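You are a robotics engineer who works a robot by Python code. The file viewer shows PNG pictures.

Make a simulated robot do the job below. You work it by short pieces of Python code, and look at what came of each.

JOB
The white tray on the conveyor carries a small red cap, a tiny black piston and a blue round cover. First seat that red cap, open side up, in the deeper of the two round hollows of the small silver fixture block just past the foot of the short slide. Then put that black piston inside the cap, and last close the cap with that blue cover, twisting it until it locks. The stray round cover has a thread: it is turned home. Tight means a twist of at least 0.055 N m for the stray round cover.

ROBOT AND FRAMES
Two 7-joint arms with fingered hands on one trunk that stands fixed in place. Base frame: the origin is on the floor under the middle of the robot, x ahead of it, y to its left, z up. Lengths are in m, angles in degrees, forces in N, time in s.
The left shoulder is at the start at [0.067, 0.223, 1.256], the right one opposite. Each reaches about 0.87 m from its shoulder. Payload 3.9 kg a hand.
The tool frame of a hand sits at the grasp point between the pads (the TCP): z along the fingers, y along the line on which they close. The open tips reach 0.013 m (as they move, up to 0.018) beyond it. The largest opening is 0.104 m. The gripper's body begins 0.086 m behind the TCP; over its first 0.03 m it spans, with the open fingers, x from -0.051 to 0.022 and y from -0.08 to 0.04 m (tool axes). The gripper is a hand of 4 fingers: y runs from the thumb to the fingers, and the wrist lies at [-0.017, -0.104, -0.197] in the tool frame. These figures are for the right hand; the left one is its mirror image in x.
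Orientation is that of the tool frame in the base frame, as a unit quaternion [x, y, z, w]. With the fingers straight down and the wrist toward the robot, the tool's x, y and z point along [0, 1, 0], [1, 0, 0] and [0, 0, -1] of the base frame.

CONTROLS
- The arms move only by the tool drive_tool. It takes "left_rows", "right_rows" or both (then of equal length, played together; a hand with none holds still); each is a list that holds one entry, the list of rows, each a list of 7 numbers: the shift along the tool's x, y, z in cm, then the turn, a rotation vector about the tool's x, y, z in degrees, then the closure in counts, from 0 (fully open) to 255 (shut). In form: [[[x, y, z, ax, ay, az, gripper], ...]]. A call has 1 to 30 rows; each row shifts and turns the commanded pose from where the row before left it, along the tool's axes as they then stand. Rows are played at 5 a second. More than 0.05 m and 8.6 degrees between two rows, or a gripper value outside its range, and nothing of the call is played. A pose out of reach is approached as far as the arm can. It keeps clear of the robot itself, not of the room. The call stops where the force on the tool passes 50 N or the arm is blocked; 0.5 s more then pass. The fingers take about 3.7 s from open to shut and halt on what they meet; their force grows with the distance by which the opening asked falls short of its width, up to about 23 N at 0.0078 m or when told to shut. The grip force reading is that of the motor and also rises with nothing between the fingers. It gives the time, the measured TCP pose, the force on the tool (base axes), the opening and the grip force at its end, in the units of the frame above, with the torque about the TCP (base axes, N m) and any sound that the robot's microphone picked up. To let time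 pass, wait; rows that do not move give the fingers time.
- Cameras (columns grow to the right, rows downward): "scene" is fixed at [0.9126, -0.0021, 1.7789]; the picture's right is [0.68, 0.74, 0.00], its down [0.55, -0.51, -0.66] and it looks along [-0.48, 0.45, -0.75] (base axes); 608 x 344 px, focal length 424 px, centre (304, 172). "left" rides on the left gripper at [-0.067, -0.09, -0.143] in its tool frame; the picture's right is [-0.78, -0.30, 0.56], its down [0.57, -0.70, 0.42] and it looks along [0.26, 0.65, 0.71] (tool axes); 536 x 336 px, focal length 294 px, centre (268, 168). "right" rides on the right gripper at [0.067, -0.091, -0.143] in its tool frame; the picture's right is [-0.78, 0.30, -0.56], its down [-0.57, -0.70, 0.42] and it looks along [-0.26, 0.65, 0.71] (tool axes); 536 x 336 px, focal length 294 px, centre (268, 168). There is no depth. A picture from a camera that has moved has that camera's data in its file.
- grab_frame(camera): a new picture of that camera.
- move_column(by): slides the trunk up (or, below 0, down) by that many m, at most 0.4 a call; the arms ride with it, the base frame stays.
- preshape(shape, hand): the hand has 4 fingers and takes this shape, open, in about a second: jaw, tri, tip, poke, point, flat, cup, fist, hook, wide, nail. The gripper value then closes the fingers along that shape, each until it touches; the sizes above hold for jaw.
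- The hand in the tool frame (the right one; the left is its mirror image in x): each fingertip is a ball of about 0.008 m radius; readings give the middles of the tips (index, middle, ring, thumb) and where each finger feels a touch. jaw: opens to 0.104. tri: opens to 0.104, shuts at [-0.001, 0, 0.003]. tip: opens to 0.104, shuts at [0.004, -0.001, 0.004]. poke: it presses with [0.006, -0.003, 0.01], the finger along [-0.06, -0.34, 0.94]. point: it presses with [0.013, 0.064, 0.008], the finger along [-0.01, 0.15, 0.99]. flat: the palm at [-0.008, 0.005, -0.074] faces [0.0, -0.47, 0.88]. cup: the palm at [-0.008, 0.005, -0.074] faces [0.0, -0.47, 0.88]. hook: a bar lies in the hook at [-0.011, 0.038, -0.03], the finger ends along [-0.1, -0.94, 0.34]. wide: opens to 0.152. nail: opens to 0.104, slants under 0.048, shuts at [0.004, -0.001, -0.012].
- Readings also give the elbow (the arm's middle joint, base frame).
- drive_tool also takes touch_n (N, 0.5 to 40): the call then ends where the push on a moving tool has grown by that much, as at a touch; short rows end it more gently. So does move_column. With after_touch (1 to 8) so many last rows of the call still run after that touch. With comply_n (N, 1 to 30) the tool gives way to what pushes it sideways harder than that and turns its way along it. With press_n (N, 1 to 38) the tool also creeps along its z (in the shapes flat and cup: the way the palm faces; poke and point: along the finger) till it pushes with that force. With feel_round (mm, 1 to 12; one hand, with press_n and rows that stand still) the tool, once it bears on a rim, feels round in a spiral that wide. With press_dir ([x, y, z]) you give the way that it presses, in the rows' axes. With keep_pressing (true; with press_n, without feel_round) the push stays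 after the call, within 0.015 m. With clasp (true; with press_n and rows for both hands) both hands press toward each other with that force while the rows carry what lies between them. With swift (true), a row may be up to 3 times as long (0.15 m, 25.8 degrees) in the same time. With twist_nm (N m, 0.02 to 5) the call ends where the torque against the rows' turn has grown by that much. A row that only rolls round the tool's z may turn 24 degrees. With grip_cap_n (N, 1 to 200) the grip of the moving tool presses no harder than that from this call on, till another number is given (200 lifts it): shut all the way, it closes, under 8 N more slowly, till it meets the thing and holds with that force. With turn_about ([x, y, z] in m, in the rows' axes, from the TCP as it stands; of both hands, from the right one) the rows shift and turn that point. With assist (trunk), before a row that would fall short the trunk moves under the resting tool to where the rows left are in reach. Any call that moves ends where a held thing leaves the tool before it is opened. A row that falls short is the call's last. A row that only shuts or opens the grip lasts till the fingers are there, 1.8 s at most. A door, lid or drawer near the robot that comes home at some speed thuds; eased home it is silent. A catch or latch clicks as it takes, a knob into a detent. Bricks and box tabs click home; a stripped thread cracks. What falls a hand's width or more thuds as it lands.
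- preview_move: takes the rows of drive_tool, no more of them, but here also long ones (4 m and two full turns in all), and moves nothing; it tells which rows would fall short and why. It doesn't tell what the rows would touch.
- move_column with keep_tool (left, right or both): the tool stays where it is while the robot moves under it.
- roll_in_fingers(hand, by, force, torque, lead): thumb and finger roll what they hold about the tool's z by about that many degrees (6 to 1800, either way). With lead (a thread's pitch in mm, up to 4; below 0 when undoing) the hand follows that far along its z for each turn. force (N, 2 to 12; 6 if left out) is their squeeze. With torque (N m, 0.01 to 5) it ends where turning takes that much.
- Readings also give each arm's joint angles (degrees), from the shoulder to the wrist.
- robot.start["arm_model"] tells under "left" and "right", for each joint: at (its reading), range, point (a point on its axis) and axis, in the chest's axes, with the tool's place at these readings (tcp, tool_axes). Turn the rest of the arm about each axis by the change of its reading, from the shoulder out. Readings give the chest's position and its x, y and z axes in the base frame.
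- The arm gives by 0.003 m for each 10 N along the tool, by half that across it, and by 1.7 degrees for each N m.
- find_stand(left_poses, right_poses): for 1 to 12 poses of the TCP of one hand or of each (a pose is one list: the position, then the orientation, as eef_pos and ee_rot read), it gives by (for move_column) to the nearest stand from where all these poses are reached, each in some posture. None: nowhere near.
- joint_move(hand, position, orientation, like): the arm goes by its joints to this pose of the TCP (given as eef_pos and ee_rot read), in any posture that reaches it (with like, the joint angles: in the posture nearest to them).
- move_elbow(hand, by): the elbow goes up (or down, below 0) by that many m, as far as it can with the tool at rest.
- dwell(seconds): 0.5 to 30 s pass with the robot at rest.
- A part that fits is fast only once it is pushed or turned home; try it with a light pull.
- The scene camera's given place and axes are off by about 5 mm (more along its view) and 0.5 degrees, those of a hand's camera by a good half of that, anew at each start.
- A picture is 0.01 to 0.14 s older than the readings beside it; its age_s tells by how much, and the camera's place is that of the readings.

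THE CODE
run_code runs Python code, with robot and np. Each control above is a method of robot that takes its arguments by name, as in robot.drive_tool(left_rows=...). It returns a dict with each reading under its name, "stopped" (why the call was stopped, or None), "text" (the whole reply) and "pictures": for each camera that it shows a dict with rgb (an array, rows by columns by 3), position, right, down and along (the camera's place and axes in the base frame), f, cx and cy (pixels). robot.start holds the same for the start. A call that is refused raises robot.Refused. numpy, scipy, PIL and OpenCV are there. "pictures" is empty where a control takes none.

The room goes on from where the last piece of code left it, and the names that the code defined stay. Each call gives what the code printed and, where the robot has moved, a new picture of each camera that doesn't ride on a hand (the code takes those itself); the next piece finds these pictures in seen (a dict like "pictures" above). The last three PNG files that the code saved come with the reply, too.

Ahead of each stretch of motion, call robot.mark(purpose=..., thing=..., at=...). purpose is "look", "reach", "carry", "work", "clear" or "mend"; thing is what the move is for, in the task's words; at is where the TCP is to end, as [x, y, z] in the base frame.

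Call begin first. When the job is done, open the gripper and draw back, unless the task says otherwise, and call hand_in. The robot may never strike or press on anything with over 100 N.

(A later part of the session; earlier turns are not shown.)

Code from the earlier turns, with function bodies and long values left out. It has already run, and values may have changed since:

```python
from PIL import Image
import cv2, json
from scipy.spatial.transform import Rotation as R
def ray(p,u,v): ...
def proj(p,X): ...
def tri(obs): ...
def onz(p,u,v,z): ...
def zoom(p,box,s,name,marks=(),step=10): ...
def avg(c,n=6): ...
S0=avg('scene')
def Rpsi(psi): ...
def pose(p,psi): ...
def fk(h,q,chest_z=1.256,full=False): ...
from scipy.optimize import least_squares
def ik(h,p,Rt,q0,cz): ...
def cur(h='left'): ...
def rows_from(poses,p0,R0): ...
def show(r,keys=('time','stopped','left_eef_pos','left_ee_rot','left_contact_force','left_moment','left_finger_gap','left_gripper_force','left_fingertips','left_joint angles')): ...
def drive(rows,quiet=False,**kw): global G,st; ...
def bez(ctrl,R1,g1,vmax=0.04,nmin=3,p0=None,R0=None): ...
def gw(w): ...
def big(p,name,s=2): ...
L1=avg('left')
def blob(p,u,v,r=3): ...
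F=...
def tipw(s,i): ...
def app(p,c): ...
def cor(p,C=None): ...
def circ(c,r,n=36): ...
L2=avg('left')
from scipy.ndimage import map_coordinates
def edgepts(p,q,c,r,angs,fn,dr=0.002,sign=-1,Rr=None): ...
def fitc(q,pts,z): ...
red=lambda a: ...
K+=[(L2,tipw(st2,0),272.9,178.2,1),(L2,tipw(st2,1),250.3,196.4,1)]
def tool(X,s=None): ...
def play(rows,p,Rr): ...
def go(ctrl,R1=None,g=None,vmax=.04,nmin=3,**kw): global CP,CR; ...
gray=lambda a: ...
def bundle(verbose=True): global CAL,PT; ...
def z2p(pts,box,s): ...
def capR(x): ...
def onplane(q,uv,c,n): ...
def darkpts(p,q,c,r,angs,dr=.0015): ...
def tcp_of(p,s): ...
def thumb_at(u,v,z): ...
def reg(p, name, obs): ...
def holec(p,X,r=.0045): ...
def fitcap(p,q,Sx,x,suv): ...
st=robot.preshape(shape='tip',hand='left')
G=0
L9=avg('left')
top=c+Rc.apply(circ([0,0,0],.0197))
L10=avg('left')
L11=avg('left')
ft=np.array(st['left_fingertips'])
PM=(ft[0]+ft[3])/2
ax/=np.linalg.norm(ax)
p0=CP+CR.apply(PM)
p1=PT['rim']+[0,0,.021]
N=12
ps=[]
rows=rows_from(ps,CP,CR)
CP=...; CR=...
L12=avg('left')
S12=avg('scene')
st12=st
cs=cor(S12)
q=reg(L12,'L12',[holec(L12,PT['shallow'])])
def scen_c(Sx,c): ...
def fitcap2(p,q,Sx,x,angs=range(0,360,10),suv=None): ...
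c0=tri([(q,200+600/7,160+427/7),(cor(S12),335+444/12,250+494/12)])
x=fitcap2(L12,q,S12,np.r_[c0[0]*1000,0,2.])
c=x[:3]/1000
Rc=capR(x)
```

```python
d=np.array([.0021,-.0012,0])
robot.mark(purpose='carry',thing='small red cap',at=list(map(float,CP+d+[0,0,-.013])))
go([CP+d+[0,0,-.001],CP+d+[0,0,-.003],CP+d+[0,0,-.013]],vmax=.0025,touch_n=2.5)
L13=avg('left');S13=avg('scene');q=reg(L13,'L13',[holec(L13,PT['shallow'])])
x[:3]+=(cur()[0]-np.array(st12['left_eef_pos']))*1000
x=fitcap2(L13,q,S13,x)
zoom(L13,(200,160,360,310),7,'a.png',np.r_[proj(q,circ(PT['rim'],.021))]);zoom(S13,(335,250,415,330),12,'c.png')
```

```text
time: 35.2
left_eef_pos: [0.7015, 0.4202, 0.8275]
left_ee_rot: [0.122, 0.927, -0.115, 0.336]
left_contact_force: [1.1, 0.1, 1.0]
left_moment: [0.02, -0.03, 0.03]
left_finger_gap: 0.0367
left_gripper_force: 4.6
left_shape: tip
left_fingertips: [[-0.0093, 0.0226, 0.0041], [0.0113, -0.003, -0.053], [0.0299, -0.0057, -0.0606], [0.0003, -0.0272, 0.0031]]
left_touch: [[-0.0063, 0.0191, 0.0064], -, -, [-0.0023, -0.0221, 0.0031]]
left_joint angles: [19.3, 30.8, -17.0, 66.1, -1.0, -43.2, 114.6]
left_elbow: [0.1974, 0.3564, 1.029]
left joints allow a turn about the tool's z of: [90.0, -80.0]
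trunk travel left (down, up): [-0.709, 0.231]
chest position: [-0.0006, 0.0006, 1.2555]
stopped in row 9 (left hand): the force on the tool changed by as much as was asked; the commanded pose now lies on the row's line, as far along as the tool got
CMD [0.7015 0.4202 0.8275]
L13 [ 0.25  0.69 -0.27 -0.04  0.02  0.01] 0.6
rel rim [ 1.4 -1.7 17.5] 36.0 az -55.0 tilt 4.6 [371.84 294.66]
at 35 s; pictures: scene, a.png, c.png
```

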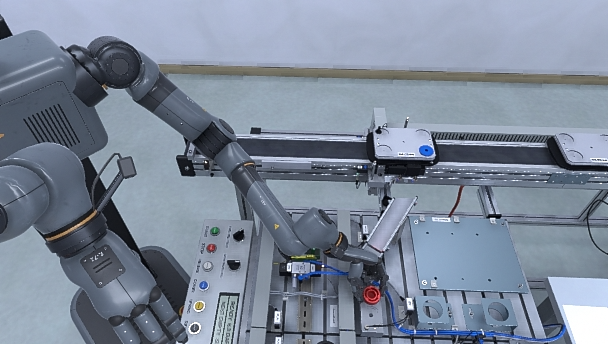

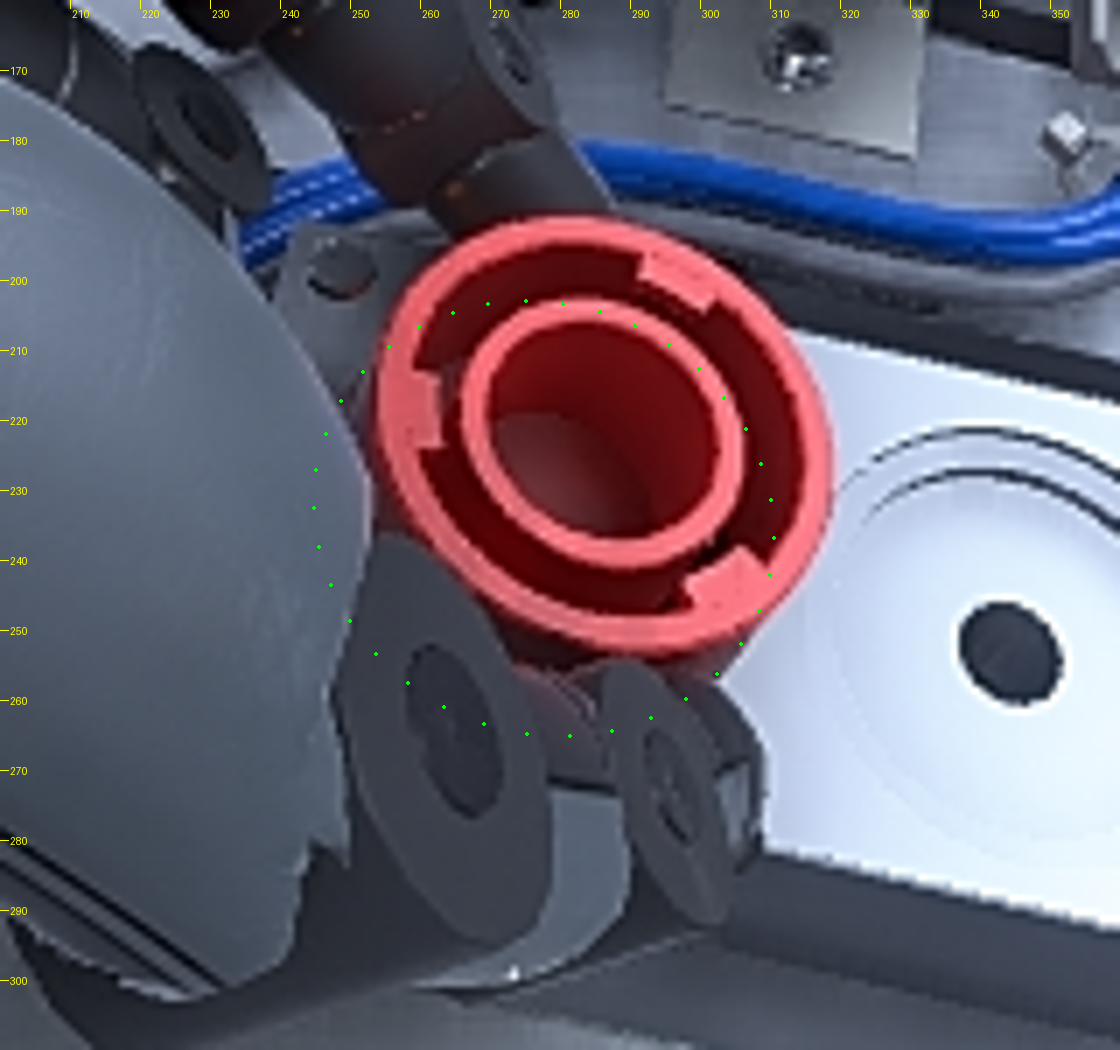

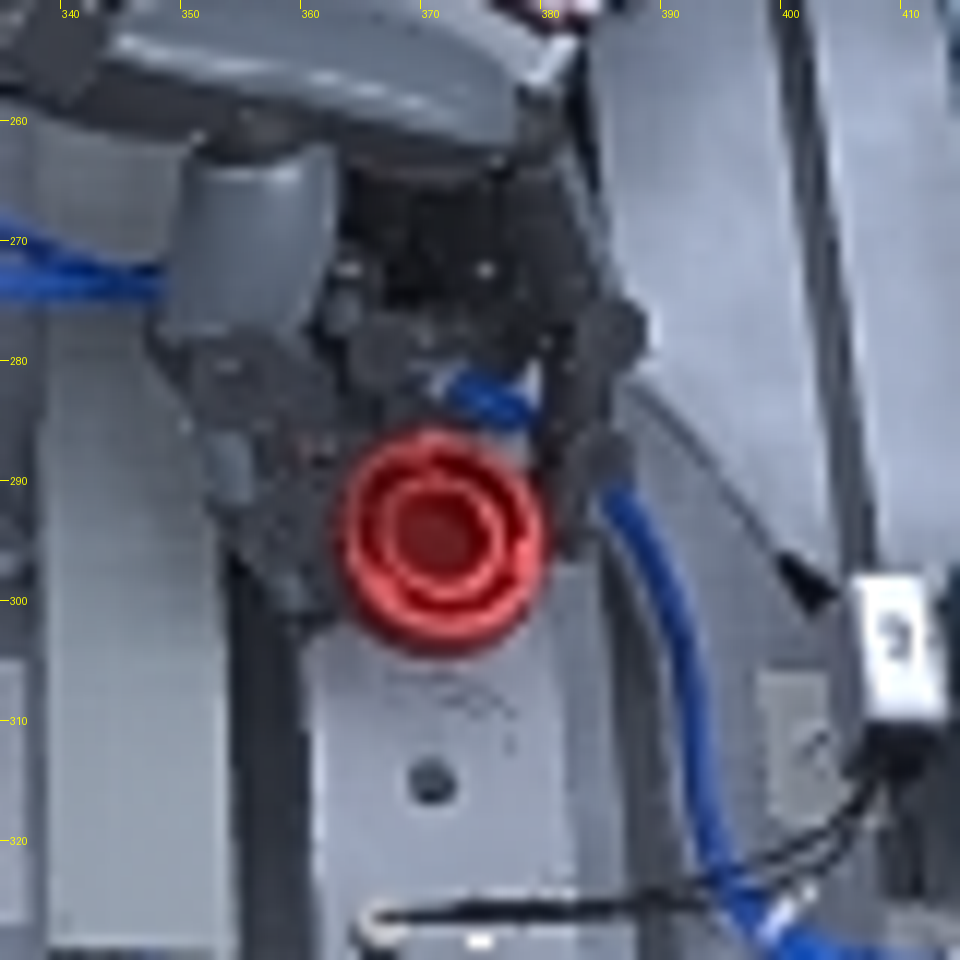

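```python
CR=ps[-1][1]
R1=Rpsi(46);tg=PT['rim']+[0,0,.032]-R1.apply(PM)
robot.mark(purpose='clear',thing='small red cap',at=list(map(float,tg)))
up=CR.inv().apply([0,0,.05])
drive([[*map(float,up),0,0,0,gw(.046)],[0,0,0,0,0,0,gw(.054)]],quiet=True);CP=CP+[0,0,.0005]
print(st['text'].split('\n')[-2:])
go([CP+[0,0,.015],tg],R1,vmax=.02)
L14=avg('left');S14=avg('scene');st14=st;q=reg(L14,'L14',[holec(L14,PT['shallow'])])
zoom(L14,(230,170,380,300),8,'a.png',np.r_[proj(q,circ(PT['rim'],.021)),proj(q,circ(PT['rim']+[0,0,.0108],.0197))]);zoom(S14,(335,250,415,330),12,'c.png')
x=fitcap2(L14,q,S14,np.r_[PT['rim']*1000+[0,0,12],0,0.])
```

```text
['chest position: [-0.0005, 0.0007, 1.2555]', 'chest axes: [[1.0, 0.0, -0.0002], [0.0, 1.0, -0.0001], [0.0002, 0.0001, 1.0]]']
time: 39.3
left_eef_pos: [0.7014, 0.4235, 0.8519]
left_ee_rot: [0.376, 0.927, -0.001, -0.002]
left_contact_force: [-0.4, -0.6, 0.2]
left_moment: [-0.02, -0.01, -0.02]
left_finger_gap: 0.0544
left_gripper_force: 0.0
left_shape: tip
left_fingertips: [[-0.0103, 0.034, 0.0036], [0.0106, -0.0037, -0.0454], [0.0296, -0.0075, -0.0539], [-0.001, -0.0359, 0.0025]]
left_joint angles: [37.5, 37.4, -33.5, 58.2, 16.5, -64.2, 69.6]
left_elbow: [0.2704, 0.3664, 1.0899]
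left joints allow a turn about the tool's z of: [80.0, -40.0]
trunk travel left (down, up): [-0.709, 0.231]
chest position: [-0.0003, 0.0006, 1.2555]
CMD [0.7022 0.4229 0.8536]
L14 [ 0.93  0.32 -0.36 -0.02  0.05 -0.  ] 1.1
rel rim [-1.  -1.  10.7] 25.0 az -98.0 tilt 2.6 [370.88 294.92]
at 39 s; pictures: scene, a.png, c.png
```

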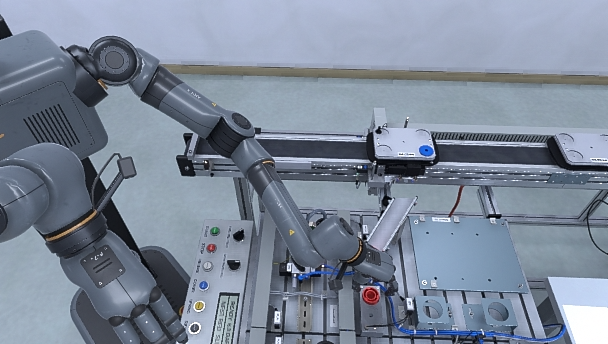

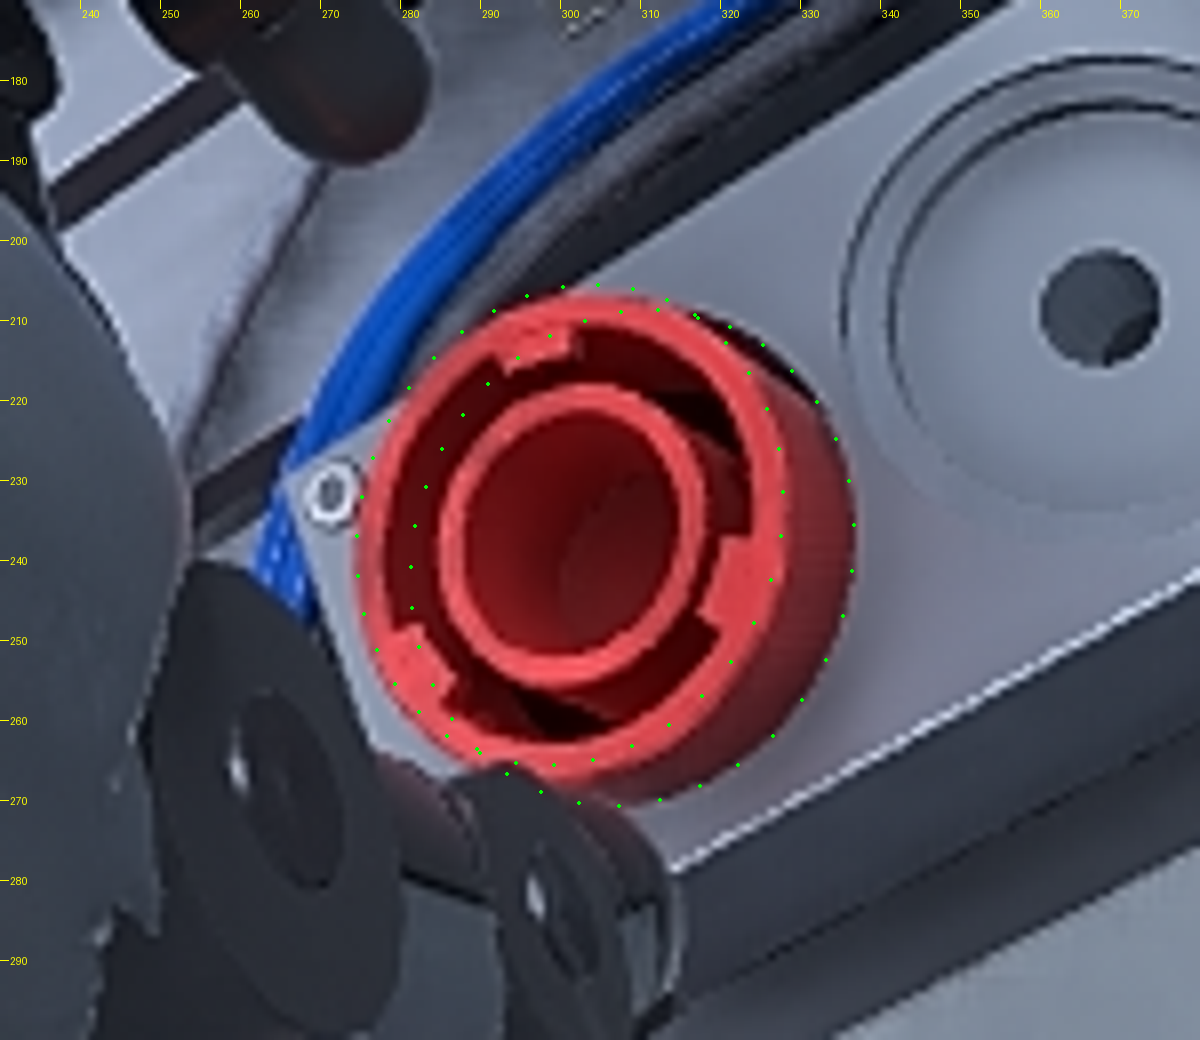

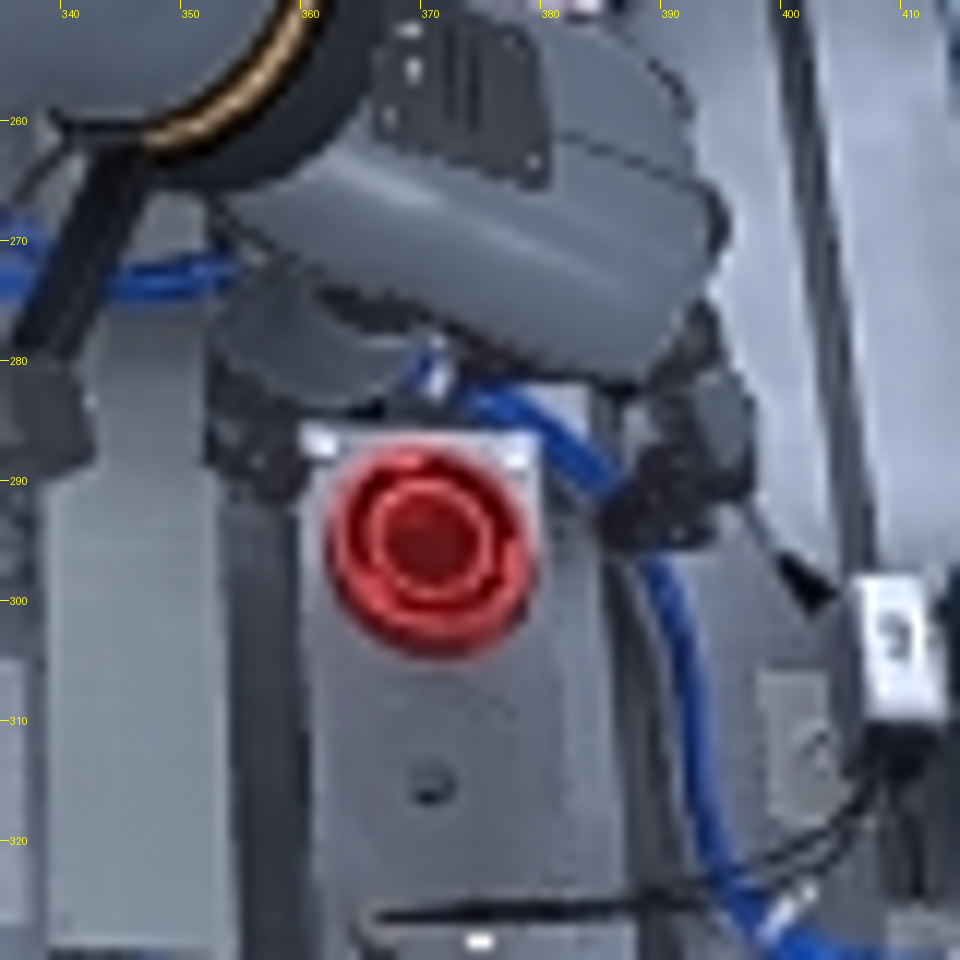

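```python
xs=x.copy()
for p in (L1,L2):
    xx=fitcap2(p,cor(p),S0,np.r_[PT['cap']*1000,0,0.],angs=range(-130,130,8) if p is L2 else range(0,360,10));print(xx[:3]-PT['cap']*1000)
# orthographic top views of the cap
def ortho(p,q,c,w=.03,s=500):
    g=np.linspace(-w,w,s);X,Y=np.meshgrid(g,-g);Pp=np.c_[X.ravel(),Y.ravel(),0*X.ravel()]+c
    uv=proj(q,Pp)
    return cv2.remap(p['rgb'],(uv[:,0]-.5).reshape(s,s).astype('f'),(uv[:,1]-.5).reshape(s,s).astype('f'),cv2.INTER_CUBIC)
ims=[ortho(L1,cor(L1),PT['cap']),ortho(L2,cor(L2),PT['cap']),ortho(L14,cor(L14),xs[:3]/1000)]
for im in ims:
    for r in (.0198,.01): cv2.circle(im,(250,250),int(r/.03*250),(0,255,0),1)
Image.fromarray(np.hstack(ims)).save('a.png')
zoom(S14,(360,110,450,170),14,'b.png');zoom(L2,(160,285,240,336),12,'c.png')
```

```text
rel rim [-229.7  292.6  149. ] 31.3 az -142.0 tilt 2.7 [384.76 145.22]
[ 0.28912331  1.80232991 -2.73997769]
rel rim [-230.1  291.2  151.3] 41.1 az 162.0 tilt 4.9 [384.76 145.22]
[-0.12186859  0.3560812  -0.40838656]
at 39 s; pictures: a.png, b.png, c.png
```

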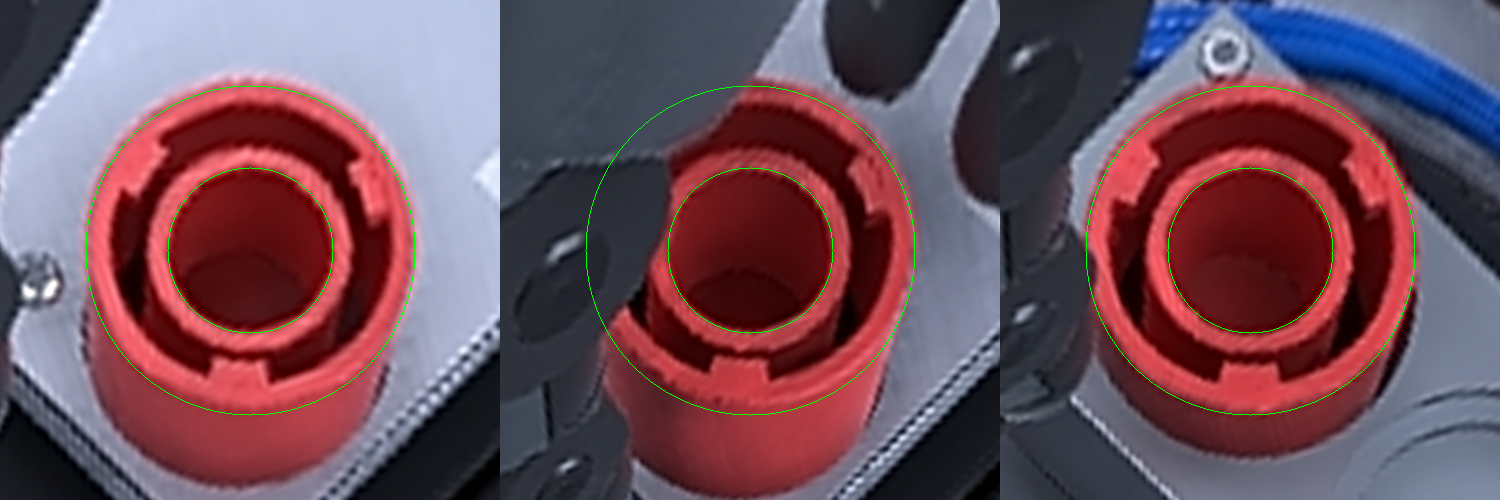

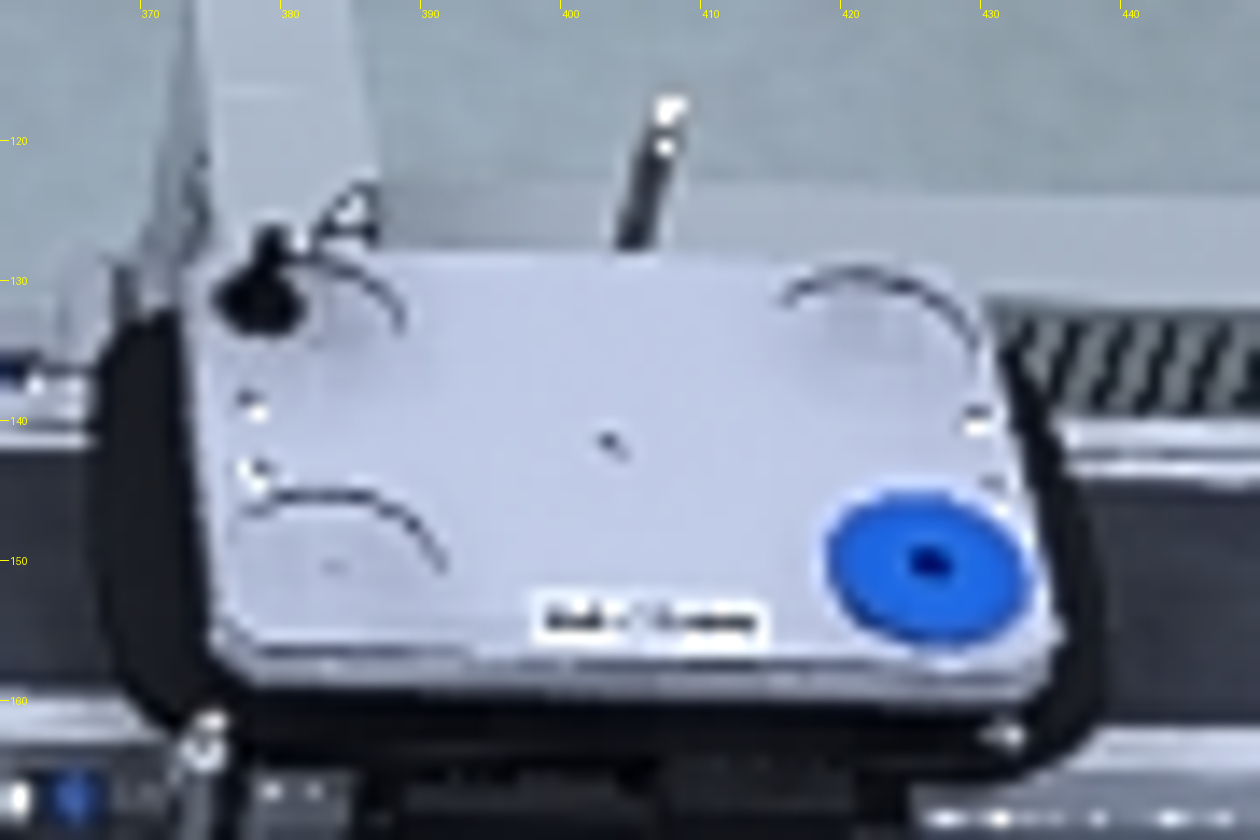

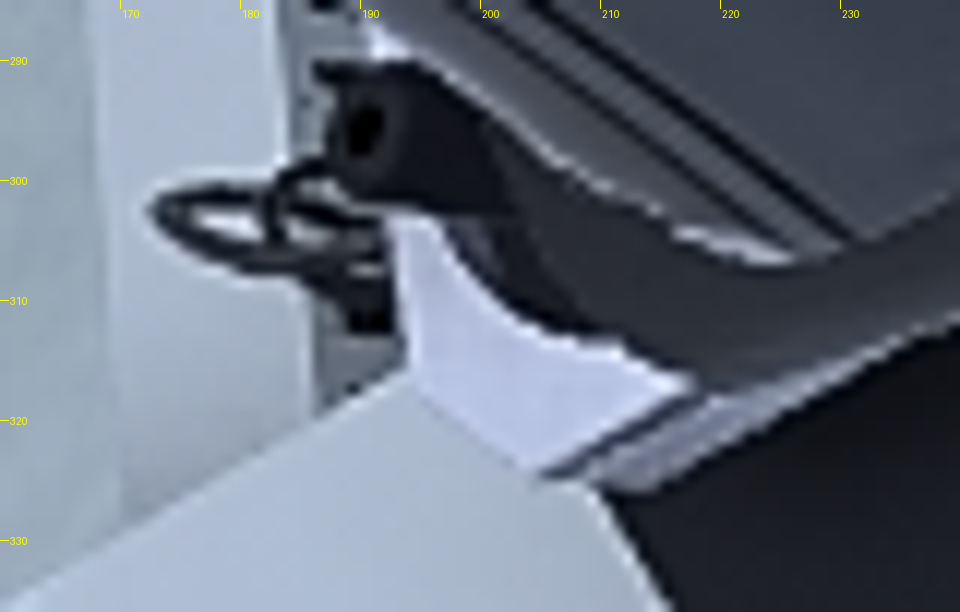

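```python
F['shallow']+= [(p,*holec(p,PT['shallow'])[1:]) for p in (L10,L12,L14)]
for k in ('h1','h4'): F[k].append(blob(L10,*proj(cor(L10),PT[k]),4))
F['cover'].append((L9,10.0,111.8))
F['cap'][0]=(S0,384.76,145.1)
F['seat']=[(S0,370.88,294.92),(L14,*proj(cor(L14),xs[:3]/1000))]
F['stem']=[(S0,379.5,127.1),(L2,190.3,295.6)]
bundle()
cs=cor(S0);X=PT['stem'];q=cor(L2)
zb=PT['trayhole'][2]-.003
mk=lambda q:np.r_[proj(q,circ(X,.004,12)),proj(q,circ([X[0],X[1],zb],.009,24)),proj(q,circ([X[0],X[1],zb+.004],.009,24))]
zoom(S14,(368,118,398,142),30,'b.png',mk(cs));zoom(L2,(170,280,230,330),16,'c.png',mk(q))
print('pillar',[onz(cs,380,107.5,z).round(3) for z in(.93,.96,.99)],tri([(cs,373.3,130),(q,204.5,324.5)]))
```

```text
cost 56.7127698347674 106
{'S': array([  0.92,  -0.17, -10.53,  -0.07,   0.36,  -0.07]), 'L': array([-1.85, -1.76,  0.92, -0.27, -0.13,  0.11]), 'L0': array([ 0.25,  0.36,  0.47, -0.08,  0.03,  0.05]), 'L1': array([-0.19,  0.26, -0.09, -0.01, -0.03, -0.02]), 'L10': array([ 0.6 ,  1.28, -1.01, -0.02,  0.03,  0.01]), 'L12': array([-0.46,  0.05,  0.1 , -0.  , -0.03,  0.01]), 'L14': array([ 0.49,  0.01, -0.23, -0.  ,  0.04, -0.  ]), 'L2': array([-0.25, -0.01,  0.35, -0.01, -0.  ,  0.01]), 'L4': array([ 0.2 ,  0.56,  0.3 , -0.02,  0.03,  0.03]), 'L6': array([-0.91, -1.04,  0.76,  0.03, -0.04, -0.04]), 'L8': array([ 0.12, -0.98, -0.77,  0.03,  0.01, -0.05]), 'L9': array([-0.71, -0.07,  0.11, -0.  , -0.09,  0.03])}
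deep [0.7047 0.4181 0.8068] [0.5 0.8 1.3]
shallow [0.7343 0.3858 0.8157] [0.5 0.7 1. ]
c1 [0.6663 0.4203 0.8196] [0.5 0.8 1.2]
c2 [0.701  0.4563 0.8188] [0.7 0.9 1.4]
c3 [0.7468 0.3407 0.8188] [0.6 0.8 1.3]
rim [0.7048 0.4187 0.8189] [0.5 0.8 1.3]
pin [0.7095 0.4076 0.8078] [0.7 0.9 1.4]
cover [0.5561 0.7916 0.9538] [0.6 0.9 1. ]
trayhole [0.4914 0.7737 0.9513] [0.6 1.2 1.4]
cap [0.4747 0.7095 0.9694] [0.5 1.  1.3]
h1 [0.7784 0.78   0.7978] [0.7 1.1 1.2]
h2 [0.7303 0.7318 0.7981] [0.7 1.  1.1]
h3 [0.8747 0.6841 0.7979] [0.7 1.2 1.2]
h4 [0.8267 0.636  0.7978] [0.6 1.1 1.1]
screw [0.7646 0.385  0.8208] [0.6 0.8 1.3]
led [0.7612 0.3688 0.817 ] [0.7 0.8 1.4]
seat [0.7038 0.4177 0.8295] [0.5 1.3 2.1]
stem [0.4167 0.7561 0.9677] [1.2 3.  2.9]
pillar [array([0.337, 0.859, 0.93 ]), array([0.358, 0.829, 0.96 ]), array([0.378, 0.799, 0.99 ])] (array([0.39997883, 0.75316564, 0.94649405]), [array([ 0.2, -0.2]), array([1.1, 0.3])])
at 39 s; pictures: b.png, c.png
```

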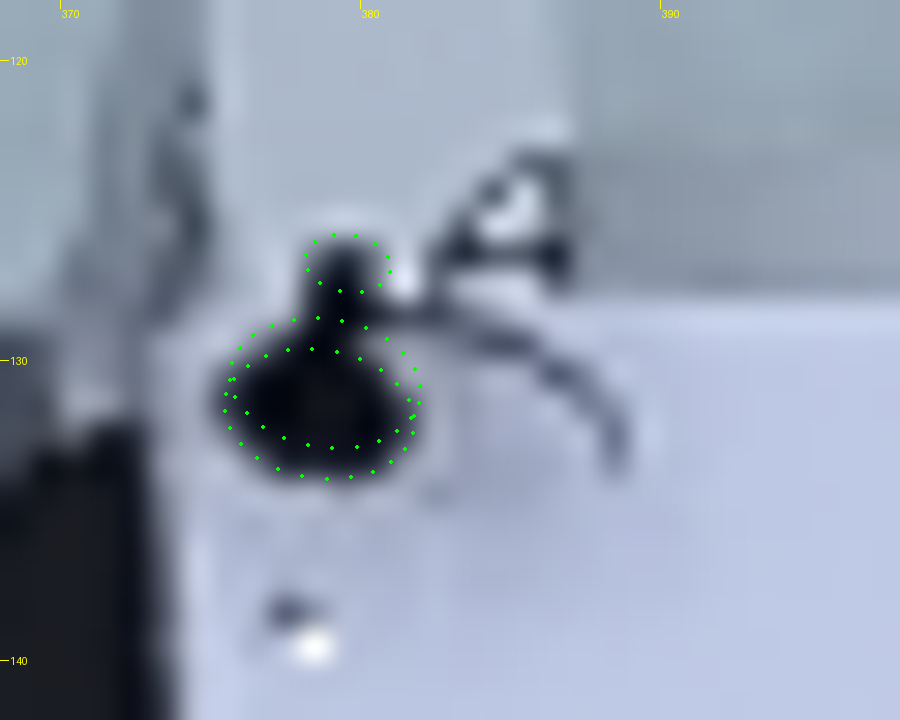

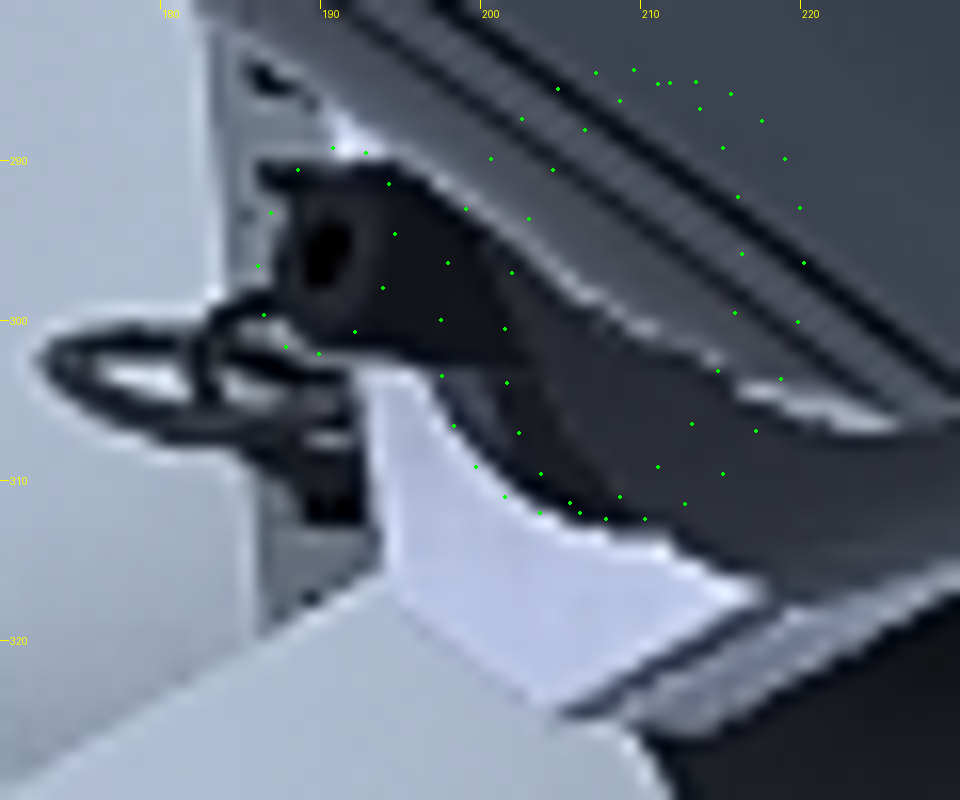

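```python
CP=tcp_of(L14,st14);print(CP)
PM2=np.array([-.0038,-.0008,.0035])
tg=np.r_[PT['stem'][:2],.995]-Rpsi(46).apply(PM2)
robot.mark(purpose='reach',thing='tiny black piston',at=[float(tg[0]),float(tg[1]),.967])
ctrl=[[CP[0],CP[1],1.0],[.62,.5,1.06],[tg[0],tg[1],1.08],tg]
print(np.array([p for p,_ in play(bez(ctrl,CR,G,.04,3,CP,CR),CP,CR)]).round(3))
go(ctrl,Rpsi(46),gw(.03))
L15=avg('left');L15['k']='L15';S15=avg('scene');st15=st;q=cor(L15)
zoom(L15,(220,160,360,290),8,'a.png',mk(q));big(L15,'l.png',3)
```

```text
[0.70245065 0.42358491 0.85232145]
[[0.702 0.424 0.856]
 [0.702 0.424 0.865]
 [0.701 0.425 0.881]
 [0.698 0.427 0.901]
 [0.693 0.433 0.924]
 [0.683 0.444 0.949]
 [0.668 0.459 0.973]
 [0.65  0.48  0.993]
 [0.628 0.504 1.01 ]
 [0.605 0.53  1.023]
 [0.581 0.558 1.033]
 [0.556 0.587 1.041]
 [0.532 0.615 1.045]
 [0.509 0.643 1.047]
 [0.487 0.67  1.047]
 [0.467 0.694 1.044]
 [0.449 0.716 1.04 ]
 [0.434 0.735 1.032]
 [0.423 0.749 1.022]
 [0.417 0.757 1.011]
 [0.415 0.759 1.002]
 [0.415 0.759 0.998]]
time: 44.0
left_eef_pos: [0.4146, 0.7581, 0.9996]
left_ee_rot: [0.376, 0.927, -0.001, 0.001]
left_contact_force: [0.8, 0.3, 0.1]
left_moment: [-0.01, -0.03, 0.0]
left_finger_gap: 0.0282
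left_gripper_force: 0.1
left_shape: tip
left_fingertips: [[-0.0092, 0.0219, 0.0039], [0.0107, -0.003, -0.0449], [0.0301, -0.0074, -0.053], [-0.0013, -0.0237, 0.0024]]
left_joint angles: [-13.4, 64.8, 26.5, 82.6, 48.5, -64.7, 26.6]
left_elbow: [0.0449, 0.4883, 1.1441]
left joints allow a turn about the tool's z of: [60.0, -100.0]
trunk travel left (down, up): [-0.709, 0.231]
chest position: [-0.0005, 0.0008, 1.255]
CMD [0.4145 0.7593 0.9985]
at 44 s; pictures: scene, a.png, l.png
```

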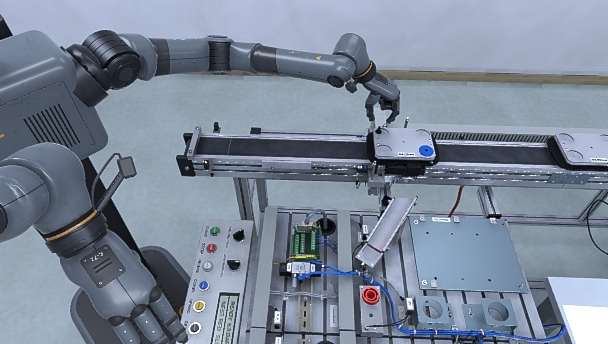

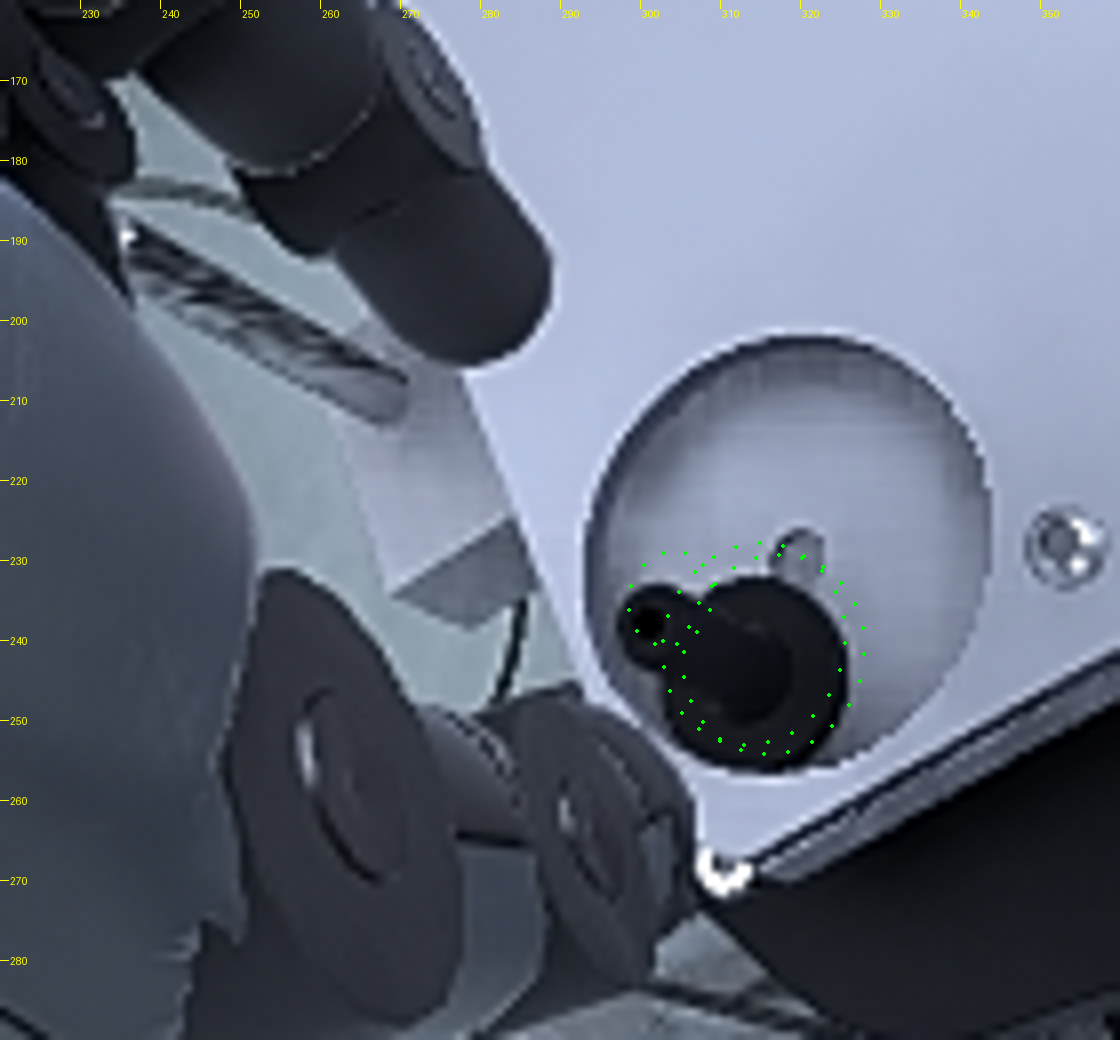

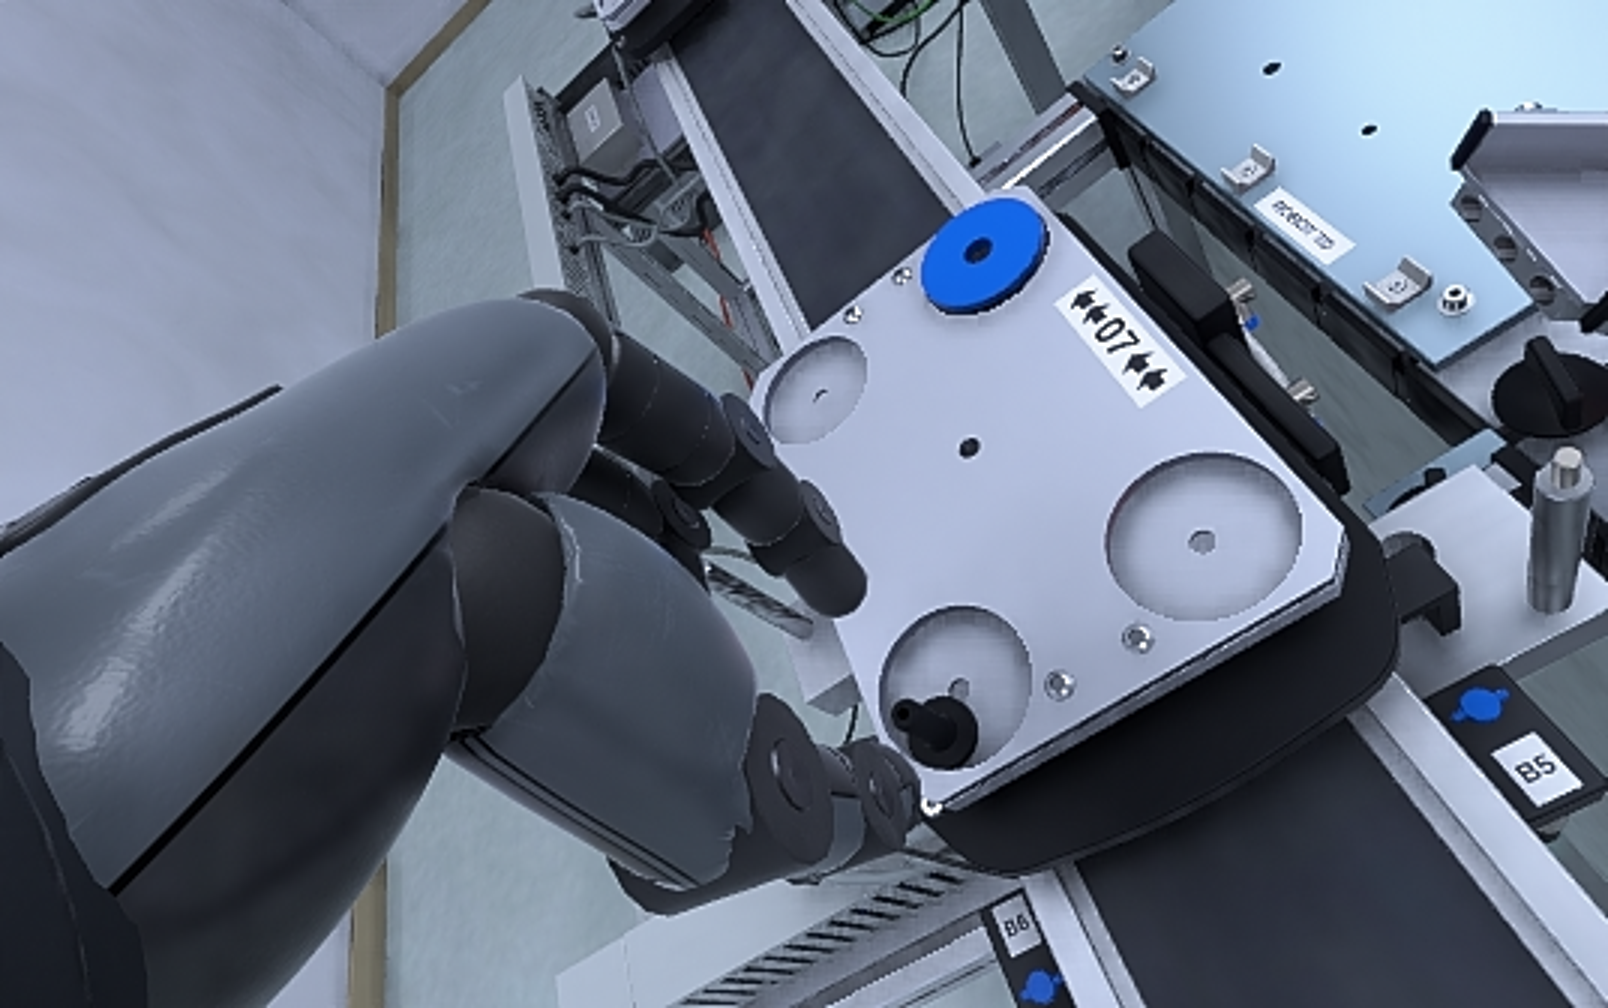

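```python
F['stem'].append((L15,301.0,237.9))
F['trayhole'].append(blob(L15,968/3,447/3,6));print(F['trayhole'][-1][1:])
for k in ('h1','h2'): F[k].append(blob(L15,*proj(cor(L15),PT[k]),6))
F['cover'].append((L15,978/3,249.5/3))
K.append((L15,tipw(st15,0),278.0,194.8,1));K.append((L14,tipw(st14,0),273.2,179.6,1))
bundle()
q=cor(L15);X=PT['stem'];zb=PT['trayhole'][2]-.004
mk=lambda q:np.r_[proj(q,circ(X,.0035,12)),proj(q,circ([X[0],X[1],zb],.0085,24)),proj(q,circ([X[0],X[1],zb+.003],.0085,24))]
pp=dict(L15);pp['rgb']=(255*(L15['rgb']/255.)**.45)
zoom(pp,(285,220,340,270),20,'a.png',mk(q))
c=PT['cover']
zoom(L15,(295,55,360,115),16,'b.png',np.r_[proj(q,circ(c,.02)),proj(q,circ(c,.004,12)),proj(q,circ(c-[0,0,.004],.02))])
q9=cor(L9);zoom(L9,(0,85,60,145),16,'c.png',np.r_[proj(q9,circ(c,.02)),proj(q9,circ(c-[0,0,.004],.02))])
print(tcp_of(L15,st15))
```

```text
(np.float64(323.1388473963942), np.float64(149.36247264390178))
cost 73.63778737969454 120
{'S': array([  0.98,  -0.12, -11.18,  -0.07,   0.35,  -0.09]), 'L': array([-1.71, -2.27,  0.73, -0.31, -0.13,  0.06]), 'L0': array([ 0.2 ,  0.36,  0.26, -0.08,  0.01,  0.03]), 'L1': array([-0.44,  0.57, -0.24, -0.03, -0.05, -0.03]), 'L10': array([ 0.68,  1.33, -0.99, -0.03,  0.04,  0.02]), 'L12': array([-0.42,  0.13,  0.07, -0.01, -0.03,  0.01]), 'L14': array([ 0.44,  0.  , -0.21, -0.  ,  0.03, -0.  ]), 'L15': array([ 0.5 , -0.73,  0.1 ,  0.05,  0.04,  0.01]), 'L2': array([-0.4 ,  0.35,  0.22, -0.04, -0.03, -0.01]), 'L4': array([ 0.12,  0.56,  0.38, -0.02,  0.03,  0.03]), 'L6': array([-0.95, -1.05,  0.86,  0.03, -0.04, -0.03]), 'L8': array([ 0.07, -0.96, -0.68,  0.03,  0.01, -0.05]), 'L9': array([-0.64, -0.05,  0.15, -0.01, -0.08,  0.04])}
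deep [0.7051 0.4182 0.8066] [0.5 0.8 1.3]
shallow [0.7348 0.3858 0.8156] [0.5 0.7 1. ]
c1 [0.6666 0.4202 0.8195] [0.5 0.8 1.2]
c2 [0.7013 0.4564 0.8187] [0.7 0.9 1.3]
c3 [0.7473 0.3406 0.8188] [0.6 0.7 1.3]
rim [0.7052 0.4187 0.8188] [0.5 0.8 1.3]
pin [0.7099 0.4076 0.8077] [0.7 0.9 1.4]
cover [0.556  0.7921 0.9537] [0.5 0.8 0.9]
trayhole [0.4912 0.7745 0.9503] [0.5 1.  1.1]
cap [0.4746 0.7098 0.969 ] [0.5 0.9 1.2]
h1 [0.7786 0.7805 0.7975] [0.7 1.1 1.1]
h2 [0.7305 0.7322 0.7978] [0.6 1.  1.1]
h3 [0.875  0.6846 0.7976] [0.7 1.2 1.2]
h4 [0.8271 0.6363 0.7975] [0.6 1.  1.1]
screw [0.7651 0.385  0.8208] [0.6 0.8 1.3]
led [0.7617 0.3688 0.817 ] [0.6 0.8 1.3]
seat [0.7042 0.4178 0.8294] [0.5 1.3 2.1]
stem [0.4158 0.7581 0.9658] [0.5 1.  1.2]
[0.41460217 0.75863694 0.99822767]
at 44 s; pictures: a.png, b.png, c.png
```

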